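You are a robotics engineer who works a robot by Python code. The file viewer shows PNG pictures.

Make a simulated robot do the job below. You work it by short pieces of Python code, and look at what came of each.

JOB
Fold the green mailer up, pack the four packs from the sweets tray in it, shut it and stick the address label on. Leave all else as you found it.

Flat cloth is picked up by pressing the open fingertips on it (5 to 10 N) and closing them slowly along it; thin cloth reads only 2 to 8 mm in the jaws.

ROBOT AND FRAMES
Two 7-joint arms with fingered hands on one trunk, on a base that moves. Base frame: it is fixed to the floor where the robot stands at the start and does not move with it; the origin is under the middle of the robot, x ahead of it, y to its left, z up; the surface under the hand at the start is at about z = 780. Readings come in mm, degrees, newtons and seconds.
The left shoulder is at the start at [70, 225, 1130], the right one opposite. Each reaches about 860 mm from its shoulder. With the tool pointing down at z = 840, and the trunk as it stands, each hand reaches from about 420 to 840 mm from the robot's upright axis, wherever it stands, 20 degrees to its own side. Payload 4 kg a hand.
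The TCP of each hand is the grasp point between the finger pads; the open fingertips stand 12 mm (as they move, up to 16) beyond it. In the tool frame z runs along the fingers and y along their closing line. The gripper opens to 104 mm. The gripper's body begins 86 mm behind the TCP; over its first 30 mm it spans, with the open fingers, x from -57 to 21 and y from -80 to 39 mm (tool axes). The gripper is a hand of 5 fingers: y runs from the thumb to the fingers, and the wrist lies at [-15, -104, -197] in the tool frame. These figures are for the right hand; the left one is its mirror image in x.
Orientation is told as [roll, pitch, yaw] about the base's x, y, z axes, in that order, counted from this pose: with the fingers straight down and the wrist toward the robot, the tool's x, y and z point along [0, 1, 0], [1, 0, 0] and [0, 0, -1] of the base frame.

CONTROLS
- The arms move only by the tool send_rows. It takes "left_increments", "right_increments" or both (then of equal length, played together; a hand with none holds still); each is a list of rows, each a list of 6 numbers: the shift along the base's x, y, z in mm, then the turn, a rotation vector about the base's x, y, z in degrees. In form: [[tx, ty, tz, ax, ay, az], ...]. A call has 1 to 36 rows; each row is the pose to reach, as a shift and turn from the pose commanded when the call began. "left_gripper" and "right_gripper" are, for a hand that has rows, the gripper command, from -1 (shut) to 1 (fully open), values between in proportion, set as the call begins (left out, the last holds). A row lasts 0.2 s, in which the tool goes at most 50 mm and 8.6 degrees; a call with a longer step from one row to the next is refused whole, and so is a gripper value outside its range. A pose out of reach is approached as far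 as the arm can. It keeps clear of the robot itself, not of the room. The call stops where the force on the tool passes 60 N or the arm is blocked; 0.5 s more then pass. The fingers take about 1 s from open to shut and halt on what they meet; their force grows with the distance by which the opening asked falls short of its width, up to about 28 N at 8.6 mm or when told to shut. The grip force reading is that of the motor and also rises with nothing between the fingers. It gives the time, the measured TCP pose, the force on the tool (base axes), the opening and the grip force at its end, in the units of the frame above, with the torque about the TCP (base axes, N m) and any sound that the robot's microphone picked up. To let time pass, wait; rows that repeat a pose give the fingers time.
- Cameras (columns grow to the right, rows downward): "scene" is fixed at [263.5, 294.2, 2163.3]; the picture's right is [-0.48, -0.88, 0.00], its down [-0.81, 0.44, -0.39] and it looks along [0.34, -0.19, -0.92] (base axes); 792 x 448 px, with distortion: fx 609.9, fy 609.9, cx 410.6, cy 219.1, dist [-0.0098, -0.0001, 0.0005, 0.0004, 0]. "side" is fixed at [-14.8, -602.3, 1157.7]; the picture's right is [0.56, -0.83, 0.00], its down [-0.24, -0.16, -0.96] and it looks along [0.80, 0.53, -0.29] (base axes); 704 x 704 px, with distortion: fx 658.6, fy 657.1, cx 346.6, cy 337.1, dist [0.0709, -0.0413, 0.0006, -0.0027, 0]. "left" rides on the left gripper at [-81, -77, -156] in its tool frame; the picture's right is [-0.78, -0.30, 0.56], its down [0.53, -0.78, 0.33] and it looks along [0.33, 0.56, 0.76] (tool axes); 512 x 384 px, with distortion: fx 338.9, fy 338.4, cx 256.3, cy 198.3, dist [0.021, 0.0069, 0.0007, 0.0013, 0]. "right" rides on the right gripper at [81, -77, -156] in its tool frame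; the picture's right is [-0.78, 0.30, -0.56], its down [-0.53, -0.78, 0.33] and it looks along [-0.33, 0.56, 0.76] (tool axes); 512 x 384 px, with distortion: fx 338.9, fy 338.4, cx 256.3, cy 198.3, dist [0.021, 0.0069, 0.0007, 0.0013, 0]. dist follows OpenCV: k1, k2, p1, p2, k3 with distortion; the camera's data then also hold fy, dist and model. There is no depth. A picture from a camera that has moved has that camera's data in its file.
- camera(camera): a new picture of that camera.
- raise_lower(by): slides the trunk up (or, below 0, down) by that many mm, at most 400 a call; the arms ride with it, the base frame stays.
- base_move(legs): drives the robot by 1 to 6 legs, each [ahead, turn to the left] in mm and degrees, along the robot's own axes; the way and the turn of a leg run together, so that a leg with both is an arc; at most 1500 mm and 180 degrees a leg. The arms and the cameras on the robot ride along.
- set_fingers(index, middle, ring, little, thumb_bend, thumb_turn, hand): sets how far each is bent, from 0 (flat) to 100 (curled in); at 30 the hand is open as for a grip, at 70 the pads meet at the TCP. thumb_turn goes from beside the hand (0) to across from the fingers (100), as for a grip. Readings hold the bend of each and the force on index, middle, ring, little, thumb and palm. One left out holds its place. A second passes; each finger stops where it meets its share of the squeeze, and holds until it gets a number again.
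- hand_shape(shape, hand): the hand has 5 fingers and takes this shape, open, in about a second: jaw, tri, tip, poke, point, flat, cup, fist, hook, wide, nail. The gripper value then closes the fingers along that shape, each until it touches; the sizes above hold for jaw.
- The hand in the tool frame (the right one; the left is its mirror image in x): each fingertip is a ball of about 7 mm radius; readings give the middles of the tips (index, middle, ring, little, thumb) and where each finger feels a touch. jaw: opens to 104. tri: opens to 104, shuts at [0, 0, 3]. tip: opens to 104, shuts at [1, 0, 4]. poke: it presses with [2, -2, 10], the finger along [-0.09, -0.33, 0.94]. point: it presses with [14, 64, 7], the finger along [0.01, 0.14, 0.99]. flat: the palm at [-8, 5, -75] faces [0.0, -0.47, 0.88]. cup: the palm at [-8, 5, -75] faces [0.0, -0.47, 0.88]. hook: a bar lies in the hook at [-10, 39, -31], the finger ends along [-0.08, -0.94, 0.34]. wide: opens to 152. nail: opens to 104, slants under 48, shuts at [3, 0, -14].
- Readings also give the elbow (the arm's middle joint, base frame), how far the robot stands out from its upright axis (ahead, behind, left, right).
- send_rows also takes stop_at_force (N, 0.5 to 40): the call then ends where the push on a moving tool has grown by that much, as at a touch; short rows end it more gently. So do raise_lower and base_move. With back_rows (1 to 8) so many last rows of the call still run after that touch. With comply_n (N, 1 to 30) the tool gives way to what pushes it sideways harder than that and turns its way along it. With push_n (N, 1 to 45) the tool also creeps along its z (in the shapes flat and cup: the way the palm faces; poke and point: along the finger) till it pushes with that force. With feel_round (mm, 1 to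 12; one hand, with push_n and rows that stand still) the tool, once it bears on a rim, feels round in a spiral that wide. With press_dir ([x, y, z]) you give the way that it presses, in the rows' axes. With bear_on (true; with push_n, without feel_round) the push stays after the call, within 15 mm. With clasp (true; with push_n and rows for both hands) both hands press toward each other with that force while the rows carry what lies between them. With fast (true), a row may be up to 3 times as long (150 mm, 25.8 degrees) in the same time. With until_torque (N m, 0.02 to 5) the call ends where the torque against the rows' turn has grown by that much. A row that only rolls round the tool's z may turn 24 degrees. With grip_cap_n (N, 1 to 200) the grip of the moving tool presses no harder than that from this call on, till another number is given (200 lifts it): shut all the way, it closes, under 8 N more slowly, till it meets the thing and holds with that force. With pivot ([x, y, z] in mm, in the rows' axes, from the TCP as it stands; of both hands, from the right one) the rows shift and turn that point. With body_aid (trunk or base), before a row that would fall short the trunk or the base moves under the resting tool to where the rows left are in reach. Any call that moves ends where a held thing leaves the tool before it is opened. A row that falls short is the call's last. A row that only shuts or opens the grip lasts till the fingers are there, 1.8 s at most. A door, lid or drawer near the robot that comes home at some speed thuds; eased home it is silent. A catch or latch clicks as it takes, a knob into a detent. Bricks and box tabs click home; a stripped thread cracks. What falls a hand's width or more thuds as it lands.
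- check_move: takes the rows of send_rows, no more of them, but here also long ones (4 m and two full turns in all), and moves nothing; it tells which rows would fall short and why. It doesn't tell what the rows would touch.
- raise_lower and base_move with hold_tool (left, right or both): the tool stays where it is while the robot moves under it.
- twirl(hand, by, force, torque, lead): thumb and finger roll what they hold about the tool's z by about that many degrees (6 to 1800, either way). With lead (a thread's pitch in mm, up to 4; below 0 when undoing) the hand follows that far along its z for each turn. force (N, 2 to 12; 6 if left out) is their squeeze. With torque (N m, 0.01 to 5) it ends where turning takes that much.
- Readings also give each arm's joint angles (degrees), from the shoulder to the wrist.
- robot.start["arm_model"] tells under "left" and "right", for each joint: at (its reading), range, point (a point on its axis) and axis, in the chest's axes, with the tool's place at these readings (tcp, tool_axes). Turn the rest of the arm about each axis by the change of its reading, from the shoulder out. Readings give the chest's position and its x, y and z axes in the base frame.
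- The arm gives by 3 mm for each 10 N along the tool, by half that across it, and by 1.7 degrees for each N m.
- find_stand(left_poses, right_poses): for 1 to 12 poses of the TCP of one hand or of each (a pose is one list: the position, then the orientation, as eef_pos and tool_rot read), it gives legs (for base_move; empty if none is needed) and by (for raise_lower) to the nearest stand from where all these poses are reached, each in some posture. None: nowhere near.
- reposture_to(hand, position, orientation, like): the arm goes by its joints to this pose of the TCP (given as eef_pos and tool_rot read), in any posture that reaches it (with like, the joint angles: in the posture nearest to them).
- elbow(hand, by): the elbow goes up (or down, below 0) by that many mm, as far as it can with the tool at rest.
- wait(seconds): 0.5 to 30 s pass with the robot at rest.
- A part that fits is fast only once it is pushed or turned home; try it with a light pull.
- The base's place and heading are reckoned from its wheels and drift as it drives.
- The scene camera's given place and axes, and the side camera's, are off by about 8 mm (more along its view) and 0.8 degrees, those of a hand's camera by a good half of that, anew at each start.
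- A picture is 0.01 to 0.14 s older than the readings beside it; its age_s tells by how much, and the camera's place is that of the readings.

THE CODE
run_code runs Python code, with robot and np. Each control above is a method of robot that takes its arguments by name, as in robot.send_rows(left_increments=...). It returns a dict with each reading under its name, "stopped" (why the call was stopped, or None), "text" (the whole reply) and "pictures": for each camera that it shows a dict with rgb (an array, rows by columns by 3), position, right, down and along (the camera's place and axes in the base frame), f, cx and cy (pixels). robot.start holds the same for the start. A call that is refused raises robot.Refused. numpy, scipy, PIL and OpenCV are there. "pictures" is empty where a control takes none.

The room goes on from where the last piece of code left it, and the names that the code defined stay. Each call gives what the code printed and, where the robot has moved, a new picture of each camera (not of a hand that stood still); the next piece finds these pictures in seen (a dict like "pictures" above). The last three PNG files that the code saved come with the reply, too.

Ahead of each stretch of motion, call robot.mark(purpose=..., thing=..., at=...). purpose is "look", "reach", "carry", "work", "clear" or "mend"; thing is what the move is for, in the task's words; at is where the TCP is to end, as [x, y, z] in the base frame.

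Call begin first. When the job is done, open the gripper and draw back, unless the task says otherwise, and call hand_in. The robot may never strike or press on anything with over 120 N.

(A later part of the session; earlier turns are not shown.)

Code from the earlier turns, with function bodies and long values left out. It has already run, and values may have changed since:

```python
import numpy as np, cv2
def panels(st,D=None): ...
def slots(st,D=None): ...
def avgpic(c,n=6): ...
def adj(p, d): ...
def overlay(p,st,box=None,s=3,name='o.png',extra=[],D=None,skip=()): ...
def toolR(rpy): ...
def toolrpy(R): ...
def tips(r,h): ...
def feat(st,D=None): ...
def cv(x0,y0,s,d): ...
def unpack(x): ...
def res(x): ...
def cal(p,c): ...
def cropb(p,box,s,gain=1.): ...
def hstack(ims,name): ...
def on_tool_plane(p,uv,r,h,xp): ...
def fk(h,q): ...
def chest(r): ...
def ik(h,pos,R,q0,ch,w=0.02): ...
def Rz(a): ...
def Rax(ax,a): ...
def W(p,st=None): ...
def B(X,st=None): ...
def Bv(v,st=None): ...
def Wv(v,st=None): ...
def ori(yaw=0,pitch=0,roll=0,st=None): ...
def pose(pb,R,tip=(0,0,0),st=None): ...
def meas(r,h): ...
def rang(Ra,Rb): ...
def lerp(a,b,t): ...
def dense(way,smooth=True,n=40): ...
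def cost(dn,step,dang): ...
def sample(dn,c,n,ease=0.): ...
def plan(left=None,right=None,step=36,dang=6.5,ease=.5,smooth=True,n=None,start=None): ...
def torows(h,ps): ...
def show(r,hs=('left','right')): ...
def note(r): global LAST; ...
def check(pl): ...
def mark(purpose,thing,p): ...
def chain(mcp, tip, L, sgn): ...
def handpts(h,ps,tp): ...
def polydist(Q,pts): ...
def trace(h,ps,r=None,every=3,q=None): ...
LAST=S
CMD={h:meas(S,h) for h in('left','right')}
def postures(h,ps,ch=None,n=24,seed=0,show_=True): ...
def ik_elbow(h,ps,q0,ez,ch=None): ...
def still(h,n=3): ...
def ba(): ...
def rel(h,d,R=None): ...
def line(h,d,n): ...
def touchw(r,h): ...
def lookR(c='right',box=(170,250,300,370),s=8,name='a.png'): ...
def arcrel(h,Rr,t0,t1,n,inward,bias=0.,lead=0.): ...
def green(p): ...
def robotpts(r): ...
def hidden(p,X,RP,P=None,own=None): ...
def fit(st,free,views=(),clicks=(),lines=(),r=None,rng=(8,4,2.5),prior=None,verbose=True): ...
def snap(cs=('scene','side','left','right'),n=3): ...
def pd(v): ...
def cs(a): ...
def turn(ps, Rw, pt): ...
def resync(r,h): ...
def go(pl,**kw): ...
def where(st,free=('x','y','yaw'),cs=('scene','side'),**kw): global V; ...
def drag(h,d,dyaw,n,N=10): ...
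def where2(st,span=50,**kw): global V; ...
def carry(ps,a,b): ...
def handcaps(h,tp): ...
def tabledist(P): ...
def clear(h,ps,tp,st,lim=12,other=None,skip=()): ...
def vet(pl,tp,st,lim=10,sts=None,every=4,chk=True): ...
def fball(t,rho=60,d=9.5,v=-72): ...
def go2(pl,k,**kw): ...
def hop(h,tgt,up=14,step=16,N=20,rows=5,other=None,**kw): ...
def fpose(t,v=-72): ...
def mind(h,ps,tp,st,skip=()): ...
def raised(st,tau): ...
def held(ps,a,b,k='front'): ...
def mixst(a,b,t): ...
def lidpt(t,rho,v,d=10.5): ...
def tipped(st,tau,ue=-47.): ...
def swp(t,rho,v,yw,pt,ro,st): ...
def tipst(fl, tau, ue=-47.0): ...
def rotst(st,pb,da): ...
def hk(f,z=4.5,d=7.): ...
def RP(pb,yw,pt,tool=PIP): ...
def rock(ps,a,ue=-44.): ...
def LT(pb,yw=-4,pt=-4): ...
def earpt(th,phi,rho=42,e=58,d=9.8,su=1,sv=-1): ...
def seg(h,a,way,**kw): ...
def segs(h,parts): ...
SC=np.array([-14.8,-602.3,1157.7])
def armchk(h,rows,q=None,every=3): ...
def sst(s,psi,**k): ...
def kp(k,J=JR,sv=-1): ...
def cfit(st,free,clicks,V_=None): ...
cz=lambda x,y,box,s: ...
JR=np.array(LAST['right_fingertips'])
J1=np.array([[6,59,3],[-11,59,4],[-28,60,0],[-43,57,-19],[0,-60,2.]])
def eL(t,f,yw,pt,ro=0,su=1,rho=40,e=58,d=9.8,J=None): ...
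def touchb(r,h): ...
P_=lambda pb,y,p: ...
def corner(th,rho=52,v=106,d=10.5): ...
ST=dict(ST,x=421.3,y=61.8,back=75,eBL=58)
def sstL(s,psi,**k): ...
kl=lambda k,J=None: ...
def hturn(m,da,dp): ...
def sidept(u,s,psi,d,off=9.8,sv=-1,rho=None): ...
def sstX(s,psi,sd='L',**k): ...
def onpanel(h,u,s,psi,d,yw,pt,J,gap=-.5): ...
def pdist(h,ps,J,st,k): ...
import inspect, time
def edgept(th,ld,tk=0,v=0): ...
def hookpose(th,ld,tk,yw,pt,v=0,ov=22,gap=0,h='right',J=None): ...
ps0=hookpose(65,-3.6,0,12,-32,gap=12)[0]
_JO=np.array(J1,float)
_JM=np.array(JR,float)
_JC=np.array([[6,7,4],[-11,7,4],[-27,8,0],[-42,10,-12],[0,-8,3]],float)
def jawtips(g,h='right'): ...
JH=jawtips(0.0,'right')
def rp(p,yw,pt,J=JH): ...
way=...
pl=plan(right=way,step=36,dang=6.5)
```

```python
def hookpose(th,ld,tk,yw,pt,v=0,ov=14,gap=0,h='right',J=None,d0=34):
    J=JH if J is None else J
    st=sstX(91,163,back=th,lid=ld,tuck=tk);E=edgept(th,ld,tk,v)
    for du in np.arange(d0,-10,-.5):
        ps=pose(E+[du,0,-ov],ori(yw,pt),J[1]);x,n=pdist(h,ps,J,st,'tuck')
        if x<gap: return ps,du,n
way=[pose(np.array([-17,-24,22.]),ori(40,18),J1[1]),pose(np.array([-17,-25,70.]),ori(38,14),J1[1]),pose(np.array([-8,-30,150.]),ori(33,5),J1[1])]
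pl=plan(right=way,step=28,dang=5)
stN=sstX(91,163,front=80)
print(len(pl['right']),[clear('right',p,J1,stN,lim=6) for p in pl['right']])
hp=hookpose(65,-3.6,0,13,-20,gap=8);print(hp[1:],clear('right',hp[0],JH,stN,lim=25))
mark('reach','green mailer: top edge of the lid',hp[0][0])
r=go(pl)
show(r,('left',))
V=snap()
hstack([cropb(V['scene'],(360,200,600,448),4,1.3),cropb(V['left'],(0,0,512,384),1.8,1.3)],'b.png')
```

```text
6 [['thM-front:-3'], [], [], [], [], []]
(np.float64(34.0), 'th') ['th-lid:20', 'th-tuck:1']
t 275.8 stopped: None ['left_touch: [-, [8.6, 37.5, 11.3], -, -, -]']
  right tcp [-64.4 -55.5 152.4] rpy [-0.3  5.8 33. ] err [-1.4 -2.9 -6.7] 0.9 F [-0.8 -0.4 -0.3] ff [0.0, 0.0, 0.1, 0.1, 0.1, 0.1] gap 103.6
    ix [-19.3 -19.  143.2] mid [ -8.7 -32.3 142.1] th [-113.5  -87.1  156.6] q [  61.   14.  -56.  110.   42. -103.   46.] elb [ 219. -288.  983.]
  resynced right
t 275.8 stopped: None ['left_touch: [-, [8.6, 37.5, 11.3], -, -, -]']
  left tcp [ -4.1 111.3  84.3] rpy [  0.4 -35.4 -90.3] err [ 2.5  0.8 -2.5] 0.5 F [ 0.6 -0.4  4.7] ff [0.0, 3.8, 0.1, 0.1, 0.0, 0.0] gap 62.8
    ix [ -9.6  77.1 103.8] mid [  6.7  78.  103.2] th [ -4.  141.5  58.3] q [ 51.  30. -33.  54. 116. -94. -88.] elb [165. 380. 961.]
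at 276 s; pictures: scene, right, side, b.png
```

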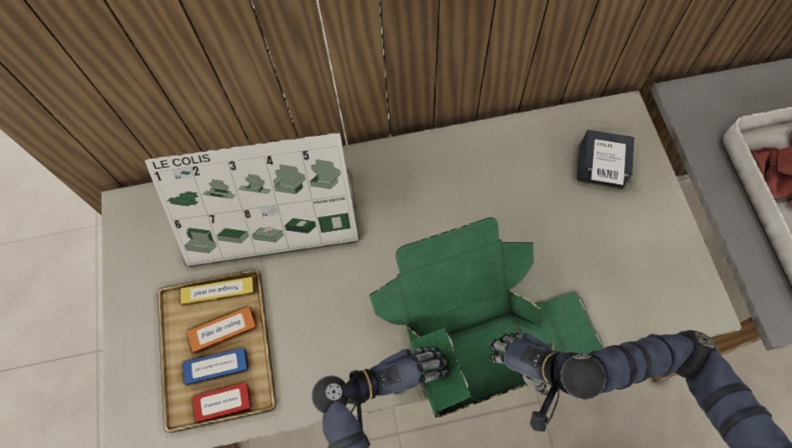

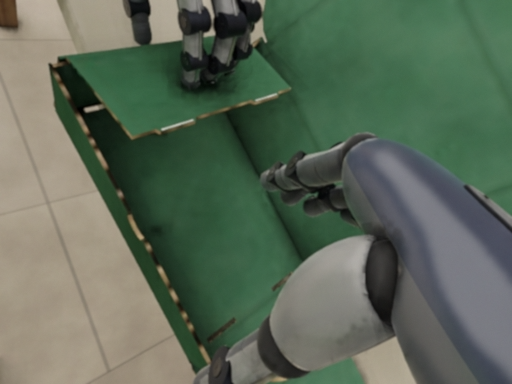

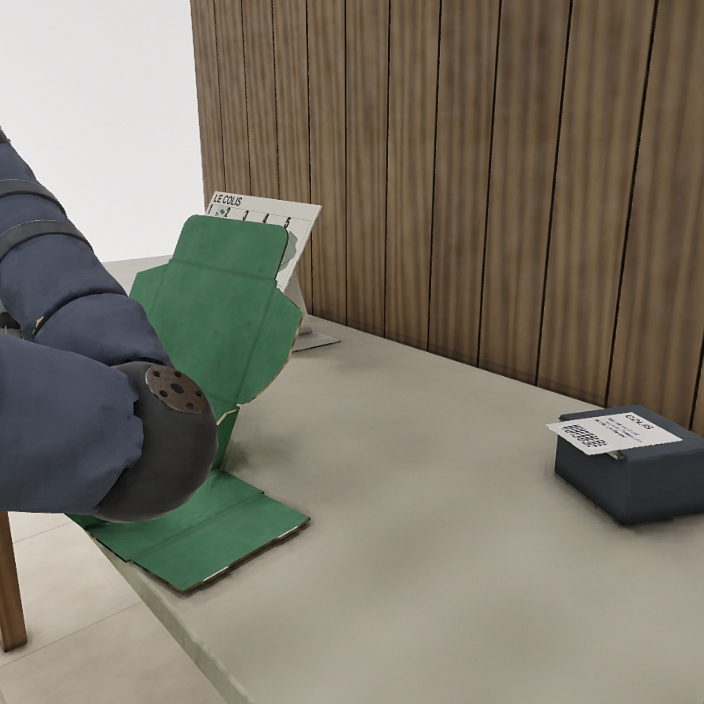

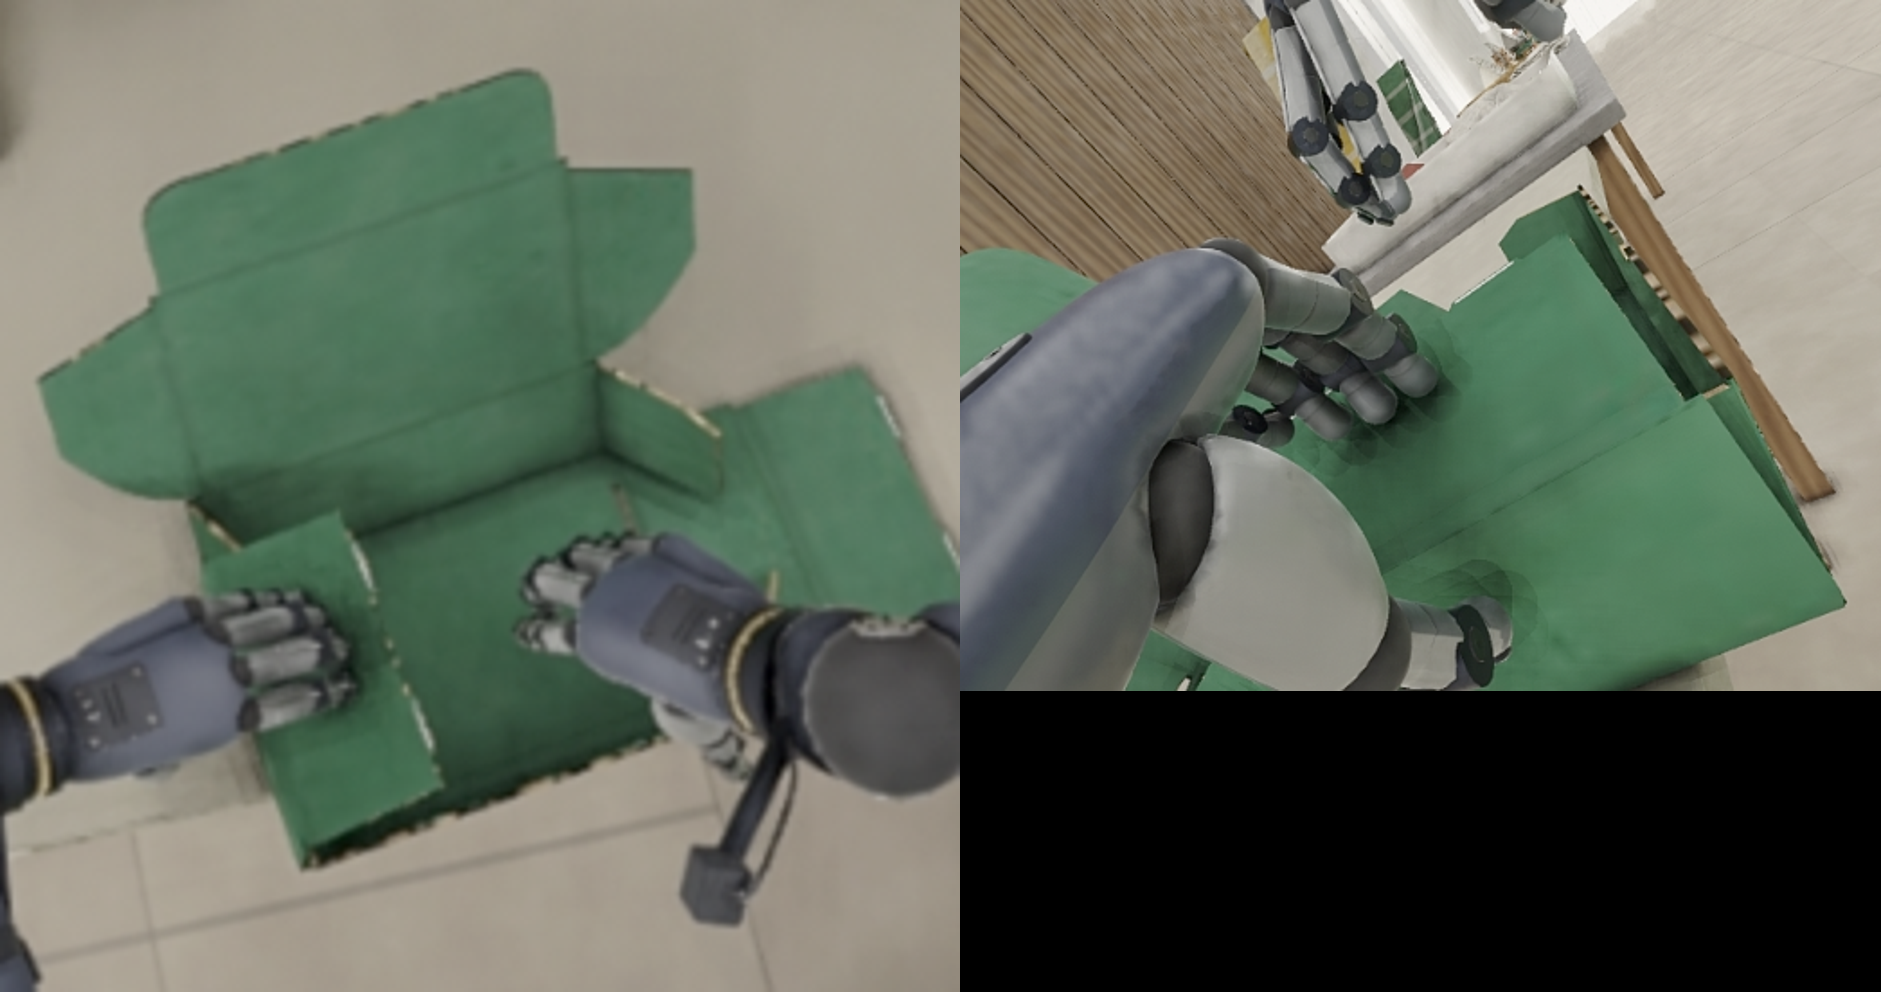

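```python
st=sstX(91,166,front=82,eBL=113)
o=fit(st,('x','y','yaw','back','lid','front'),[V['scene'],V['side'],V['right']]) 
o=o if isinstance(o,dict) else o[0]
hstack([overlay(V['scene'],o,(360,200,600,448),3.6,None),overlay(V['right'],o,None,1.9,None)],'a.png')
```

```text
fit n 364 med 1.02 {'x': (423.8, 0.2), 'y': (58.2, 0.2), 'yaw': (-8.7, 0.1), 'back': (68.3, 0.6), 'lid': (-7.2, 0.8), 'front': (84.4, 0.2)}
at 276 s; pictures: a.png
```

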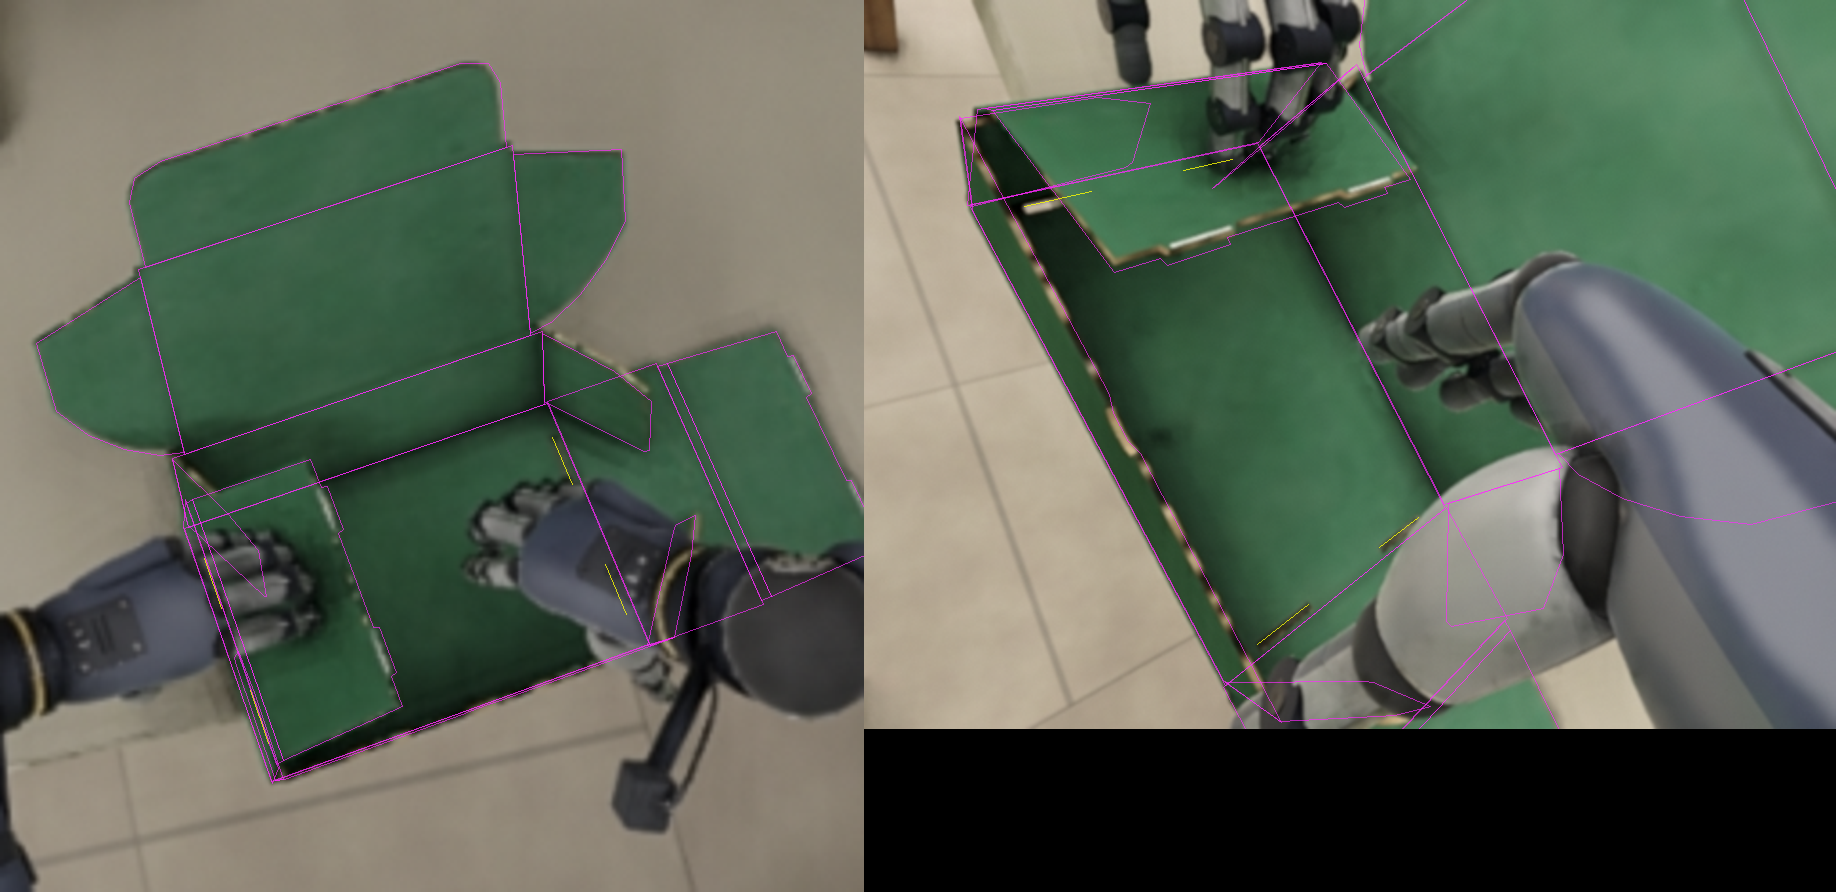

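```python
ST.update(x=423.5,y=58.5,yaw=-8.7,back=66,lid=-5,front=84)
JH=jawtips(0.2,'right')
def hp_(th,ld,tk,du,ov,yw=10,pt=-18,v=15): return pose(edgept(th,ld,tk,v)+[du,0,-ov],ori(yw,pt),JH[1])
for a in ((66,-5,0),(75,5,0),(85,10,1)):
    print(hookpose(*a,10,-18,v=15,ov=16,d0=30)[1:])
appr=[rp((90,-20,268),24,-6),rp((195,3,312),14,-15),hp_(66,-5,0,28,-18),hp_(66,-5,0,28,14)]
pull=[hp_(66,-5,0,21,16),hp_(69,-1,0,20,16),hp_(74,4,0,19,16),hp_(80,8,.5,19,16),hp_(85,10,1,19,16)]
rows1=seg('right',CMD['right'],appr,step=36,dang=6.5)
rows2=seg('right',rows1[-1],pull,step=20,dang=5)
stN=sstX(91,165)
print(len(rows1),len(rows2),[clear('right',p,JH,stN,lim=9) for p in rows1])
q=armchk('right',rows1+rows2,None,5)
if all(float(s.split(':')[1])>3 for p in rows1 for s in clear('right',p,JH,stN,lim=9)):
    mark('reach','green mailer: top edge of the lid',rows1[-1][0])
    r=go({'right':rows1},right_gripper=0.2)
    V=snap()
    hstack([overlay(V['side'],stN,(50,100,450,500),2.2,None),cropb(V['right'],(0,0,512,384),1.8,1.3)],'b.png')
```

```text
(np.float64(14.5), 'ixM')
(np.float64(15.0), 'ixM')
(np.float64(15.0), 'ixM')
13 10 [[], [], [], [], [], [], [], [], [], [], [], [], []]
r 0 [  62.   14.  -55.  109.   42. -103.   46.] e 0.0 0.0 elb [ 224. -287.  991.] cam 429 lim 12
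r 5 [ 76.   8. -51.  89.  38. -96.  42.] e 0.0 0.0 elb [ 253. -254. 1063.] cam 450 lim 19
r 10 [ 87.  -7. -55.  45.  25. -70.  42.] e 0.0 0.0 elb [ 257. -170. 1124.] cam 512 lim 16
r 15 [ 80.  -2. -57.  61.  21. -77.  49.] e 0.0 0.0 elb [ 258. -193. 1088.] cam 497 lim 21
r 20 [ 78.   1. -58.  85.  20. -96.  57.] e 0.0 0.0 elb [ 256. -211. 1072.] cam 484 lim 19
r 22 [  77.    1.  -58.   90.   20. -100.   59.] e 0.0 0.0 elb [ 255. -211. 1067.] cam 484 lim 15
t 279.0 stopped: None ['left_touch: [-, [8.9, 37.8, 12.4], -, -, -]']
  right tcp [216.4  19.7 251.9] rpy [ -0.1 -18.   10.5] err [1.9 0.1 0.8] 0.5 F [-1.  -0.7 -0.5] ff [0.0, 0.0, 0.0, 0.0, 0.1, 0.0] gap 63.8
    ix [252.4  32.4 259.6] mid [255.   16.2 260.4] th [180.5  13.  237.4] q [ 91.  -3. -77.  45.  40. -62.  53.] elb [ 260. -186. 1141.]
at 279 s; pictures: scene, right, side, b.png
```

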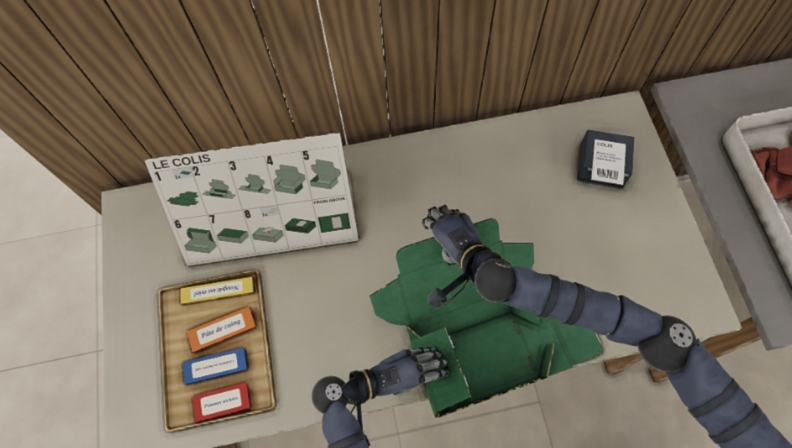

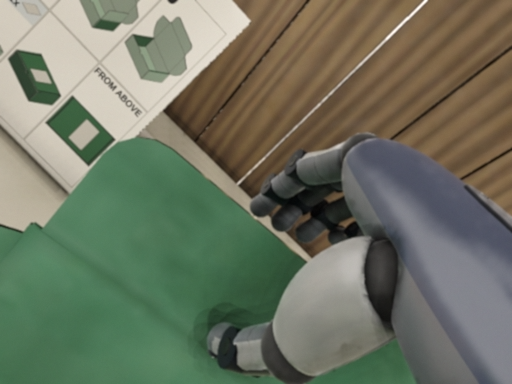

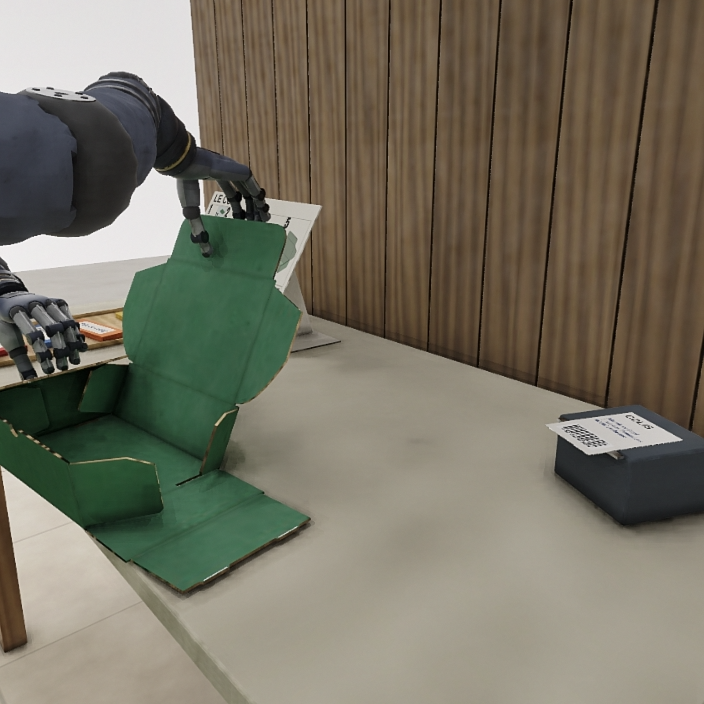

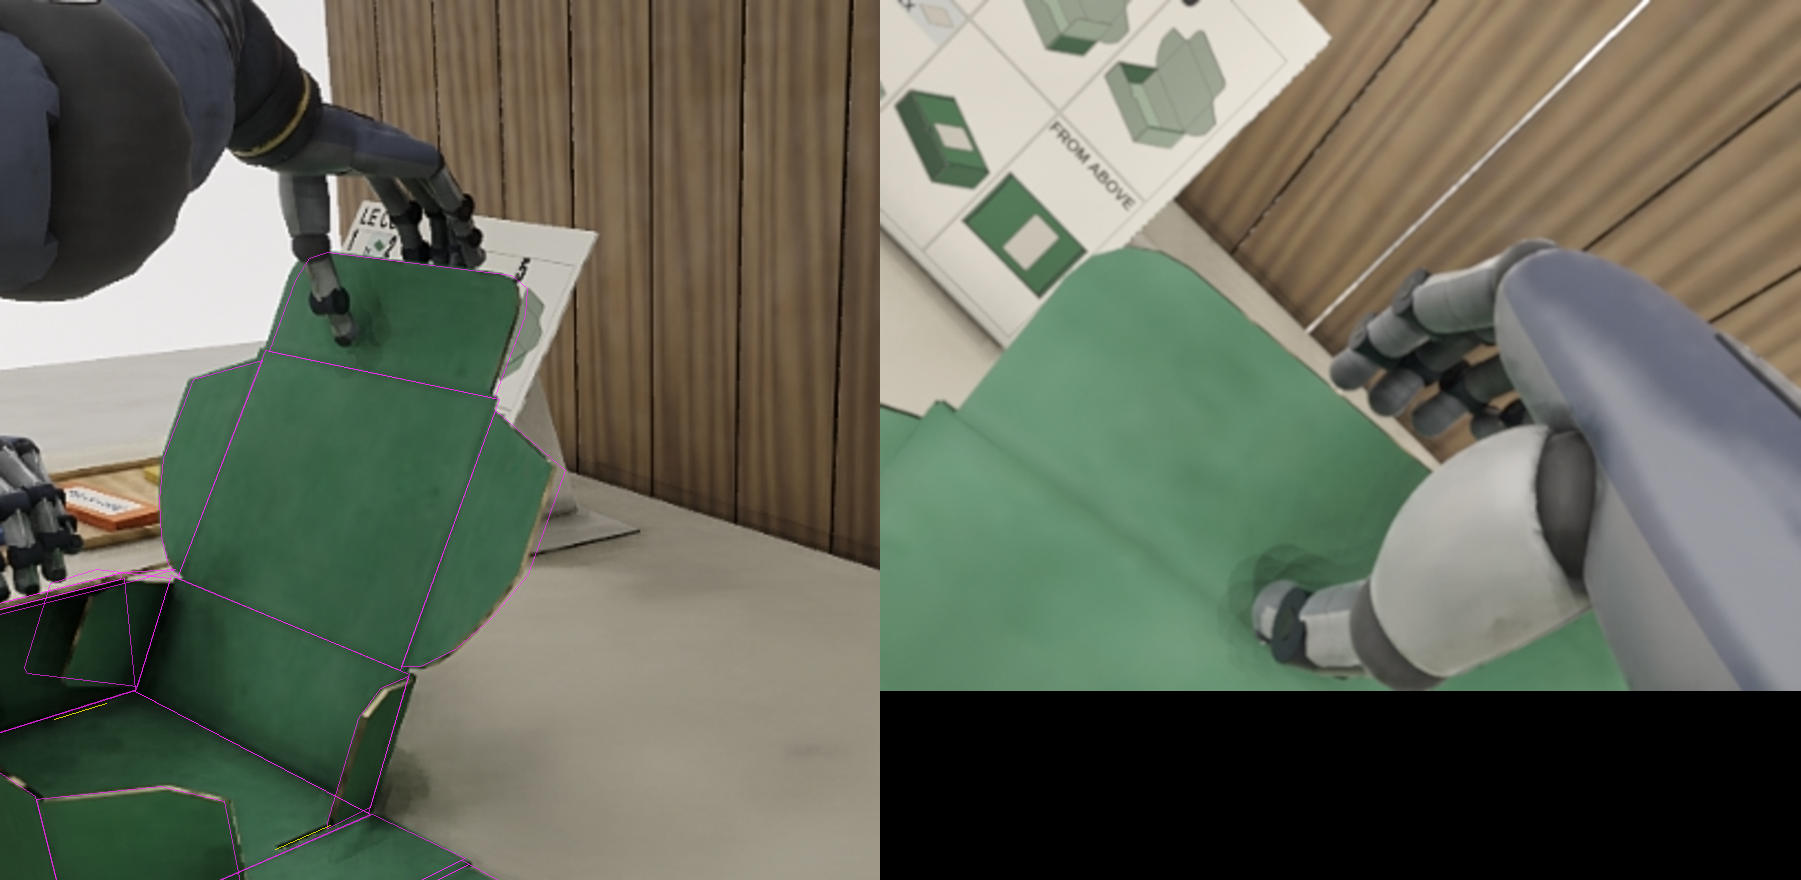

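```python
CARD=V['right']
rows2=seg('right',CMD['right'],pull,step=20,dang=5)
mark('work','green mailer: back wall upright',rows2[-1][0])
r=go({'right':rows2})
show(r,('left',))
V=snap()
st=sstX(91,166,back=85,lid=10,tuck=1)
o=fit(st,('x','y','yaw','back','lid','tuck'),[V['scene'],V['side']],rng=(14,8,4,2.5)) 
o=o if isinstance(o,dict) else o[0]
hstack([overlay(V['scene'],o,(360,200,600,448),3.6,None),overlay(V['side'],o,(0,150,400,600),2.2,None)],'a.png')
```

```text
t 281.4 stopped: None ['left_touch: [-, [9.1, 37.9, 11.9], -, -, -]']
  right tcp [ 49.8  18.6 282.7] rpy [ -0.1 -18.   10.4] err [ 2.1 -0.9 -0.7] 0.4 F [-1.   0.2 -0.5] ff [0.2, 0.0, 0.0, 0.0, 0.0, 0.0] gap 63.7
    ix [ 85.9  31.9 290.8] mid [ 88.3  15.1 291.2] th [ 13.8  12.  268.2] q [ 93.   7. -78.  90.  39. -90.  75.] elb [ 258. -245. 1154.]
t 281.4 stopped: None ['left_touch: [-, [9.1, 37.9, 11.9], -, -, -]']
  left tcp [ -7.6 114.1  83. ] rpy [  0.2 -35.5 -90. ] err [ 2.4  0.3 -3.8] 0.5 F [0.8 0.3 1. ] ff [0.0, 1.9, 0.0, 0.1, 0.1, 0.1] gap 62.7
    ix [-13.   79.9 102.6] mid [  3.8  81.2 102.3] th [ -7.7 144.1  57. ] q [ 51.  31. -35.  54. 118. -94. -88.] elb [167. 384. 963.]
fit n 246 med 0.79 {'x': (425.8, 0.2), 'y': (58.1, 0.3), 'yaw': (-9.2, 0.1), 'back': (93.6, 0.4), 'lid': (-1.9, 0.6), 'tuck': (-1.5, 0.8)}
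at 281 s; pictures: scene, right, side, a.png
```

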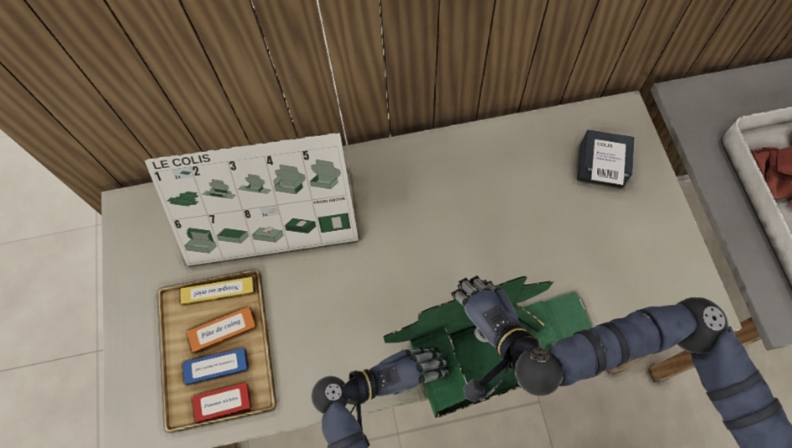

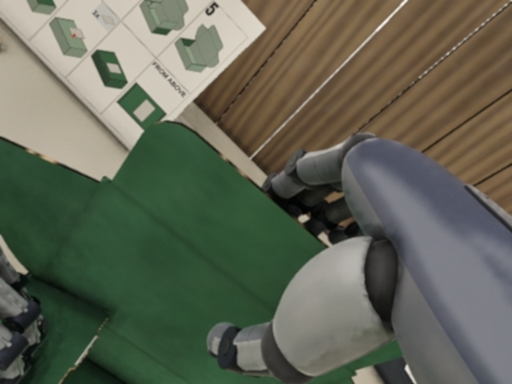

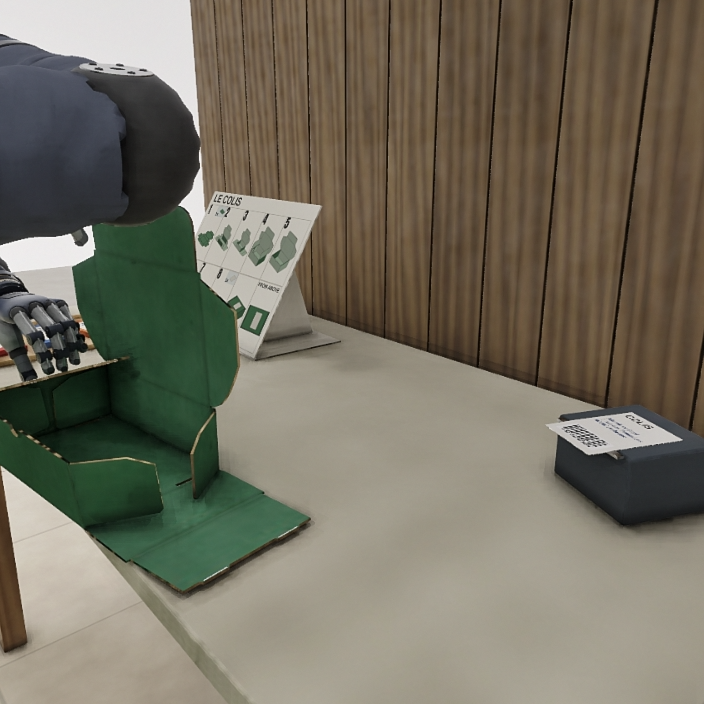

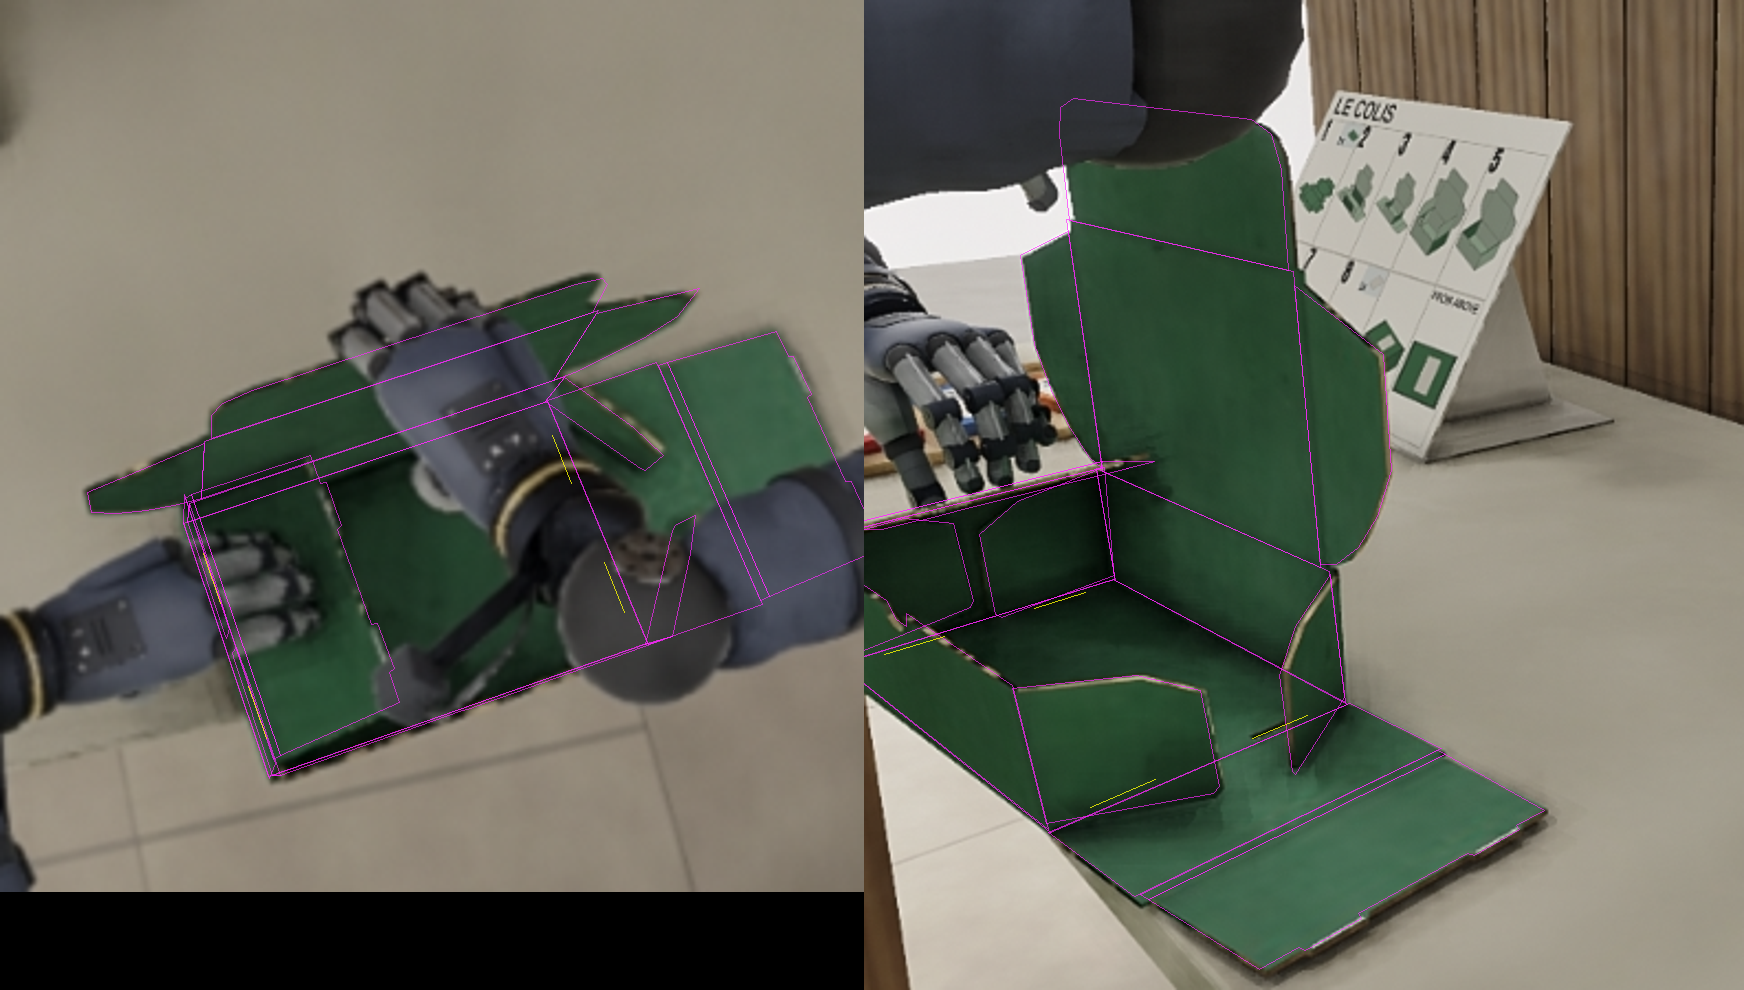

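```python
ST.update(x=424.6,y=58.2,yaw=-9.0,back=89,lid=0,front=84)
def jawpose(h,u,vt,zc,pt,g,yw=None):
    # thumb tip centre at |v|=vt, TCP height zc
    J=jawtips(g,h);sv=1 if h=='left' else -1
    R=ori(-90*sv if yw is None else yw,pt);p=pose(np.array([u,sv*vt,0.]),R,J[4]);pb=B(p[0]);pb[2]=zc
    return (W(pb),R),J
def psi_of(h,ps,J,s=90):
    sd='L' if h=='left' else 'R'
    for psi in np.arange(275,150,-1.):
        pass
    out=None
    for psi in np.arange(275,150,-1.):
        x,n=pdist(h,ps,J[:],sstX(s,psi,sd),'i'+sd)
        if x<-.3 and not n.startswith('th'): return psi,n
for (vt,zc,pt,g) in ((139,73,-29,.2),(137,60,-22,.2),(137,48,-16,.2),(136,42,-11,-.15),(135,36,-5,-.5),(134.5,33,0,-.8)):
    ps,J=jawpose('left',-6,vt,zc,pt,g)
    pn=psi_of('left',ps,J)
    print((vt,zc,pt,g),B(ps[0]).round(1),pn,[B(ps[0]+ps[1]@t).round(0) for t in J[[0,1,4]]],clear('left',ps,J,sstX(90,pn[0] if pn else 270),lim=12))
    print('   ',ik('left',ps[0],ps[1]) if False else '')
way=[jawpose('left',-6,*a)[0] for a in ((139,73,-29,.2),(137,60,-22,.2),(137,48,-16,.2),(136,42,-11,-.15),(135,36,-5,-.5),(134.5,33,0,-.8))]
q=armchk('left',way,None,1)
print(LAST['left_fingertips'])
```

```text
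(139, 73, -29, 0.2) [ -6.3 106.2  73. ] (np.float64(183.0), 'mid') [array([-12.,  72.,  88.]), array([ 5., 72., 87.]), array([ -6., 139.,  51.])] ['th-eFL:7', 'th-eBL:11', 'th-sL:4', 'mid-iL:-1']
    
(137, 60, -22, 0.2) [ -6.3 101.8  60. ] (np.float64(200.0), 'mid') [array([-12.,  66.,  71.]), array([ 5., 66., 70.]), array([ -6., 137.,  42.])] ['th-eFL:5', 'th-eBL:10', 'th-sL:2', 'mid-iL:-1']
    
(137, 48, -16, 0.2) [ -6.3 100.1  48. ] (np.float64(213.0), 'mid') [array([-12.,  63.,  55.]), array([ 5., 63., 54.]), array([ -6., 137.,  34.])] ['th-eFL:5', 'th-eBL:9', 'th-sL:2', 'mid-iL:-0']
    
(136, 42, -11, -0.15) [ -6.3 107.   42. ] (np.float64(231.0), 'mid') [array([-12.,  78.,  44.]), array([ 5., 79., 43.]), array([ -6., 136.,  33.])] ['th-eFL:4', 'th-eBL:9', 'th-sL:1', 'mid-iL:-1']
    
(135, 36, -5, -0.5) [ -6.2 114.3  36. ] (np.float64(252.0), 'mid') [array([-12.,  95.,  34.]), array([ 5., 95., 33.]), array([ -6., 135.,  31.])] ['th-eFL:3', 'th-eBL:8', 'th-sL:0', 'mid-iL:-0']
    
(134.5, 33, 0, -0.8) [ -6.1 121.3  33. ] (np.float64(270.0), 'mid') [array([-12., 109.,  29.]), array([  5., 109.,  29.]), array([ -6., 135.,  30.])] ['th-eFL:2', 'mid-eBL:6', 'th-sL:-0', 'mid-iL:-0']
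    
l 0 [ 53.  31. -38.  57. 113. -92. -85.] e 0.0 0.0 elb [171. 383. 966.] cam 1021 lim 23
l 1 [ 53.  31. -41.  61. 108. -89. -83.] e 0.0 0.0 elb [171. 384. 968.] cam 1022 lim 26
l 2 [ 54.  31. -43.  63. 104. -87. -80.] e 0.0 0.0 elb [173. 385. 970.] cam 1022 lim 28
l 3 [ 55.  32. -45.  65. 100. -87. -78.] e 0.0 0.0 elb [174. 387. 975.] cam 1024 lim 28
l 4 [ 56.  32. -48.  67.  96. -87. -76.] e 0.0 0.0 elb [177. 388. 980.] cam 1024 lim 28
l 5 [ 57.  32. -50.  68.  92. -87. -74.] e 0.0 0.0 elb [179. 389. 985.] cam 1025 lim 28
[[-5.4, 39.2, 3.9], [11.4, 38.0, 3.4], [28.5, 39.0, 0.2], [42.1, 40.9, -12.0], [-0.1, -39.6, 3.7]]
at 281 s; pictures: none, as the robot has not moved
```

```python
resync(LAST,'left');resync(LAST,'right')
wl=[jawpose('left',-6,*a)[0] for a in ((139,73,-29,.2),(137,60,-22,.2),(137,48,-16,.2))]
pr=(CMD['right'][0]+Wv([13,0,0]),CMD['right'][1])
rl=seg('left',CMD['left'],wl,step=7,dang=3)
rr=[lerp(CMD['right'],pr,min(1,(k+1)/3)) for k in range(len(rl))]
print(len(rl))
mark('work','green mailer: left inner wall down',wl[-1][0])
r=go({'left':rl,'right':rr})
V=snap()
st=sstX(90,213)
hstack([overlay(V['scene'],st,(380,280,560,448),5,None),overlay(V['side'],st,(0,280,250,530),3.6,None)],'a.png')
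hstack([cropb(V['side'],(0,280,200,480),4.5,1.6),cropb(V['left'],(0,0,512,384),1.8,1.3)],'b.png')
```

```text
8
t 283.4 stopped: None ['left_touch: [[-5.4, 33.3, 8.4], [9.5, 37.4, 11.0], -, -, -]']
  left tcp [ -6.7 100.1  48.2] rpy [ -0.1 -15.9 -90.1] err [-0.4 -0.1  0.2] 0.2 F [ 0.2 -0.9  2.4] ff [0.7, 1.5, 0.0, 0.0, 0.0, 0.0] gap 63.4
    ix [-12.2  61.3  55.2] mid [ 3.7 61.6 55. ] th [ -6.8 137.1  33.8] q [ 54.  31. -43.  64. 103. -88. -80.] elb [170. 384. 970.]
  right tcp [ 60.2  20.5 284. ] rpy [ -0.1 -17.9  10.7] err [-1.3  1.5  1.3] 0.1 F [-0.5  0.2  0.7] ff [0.0, 0.1, 0.1, 0.0, 0.0, 0.1] gap 63.7
    ix [ 96.3  33.9 292. ] mid [ 98.8  17.2 292.4] th [ 24.3  13.7 269.6] q [ 93.   7. -78.  87.  39. -89.  73.] elb [ 257. -244. 1151.]
at 283 s; pictures: scene, right, left, side, a.png, b.png
```

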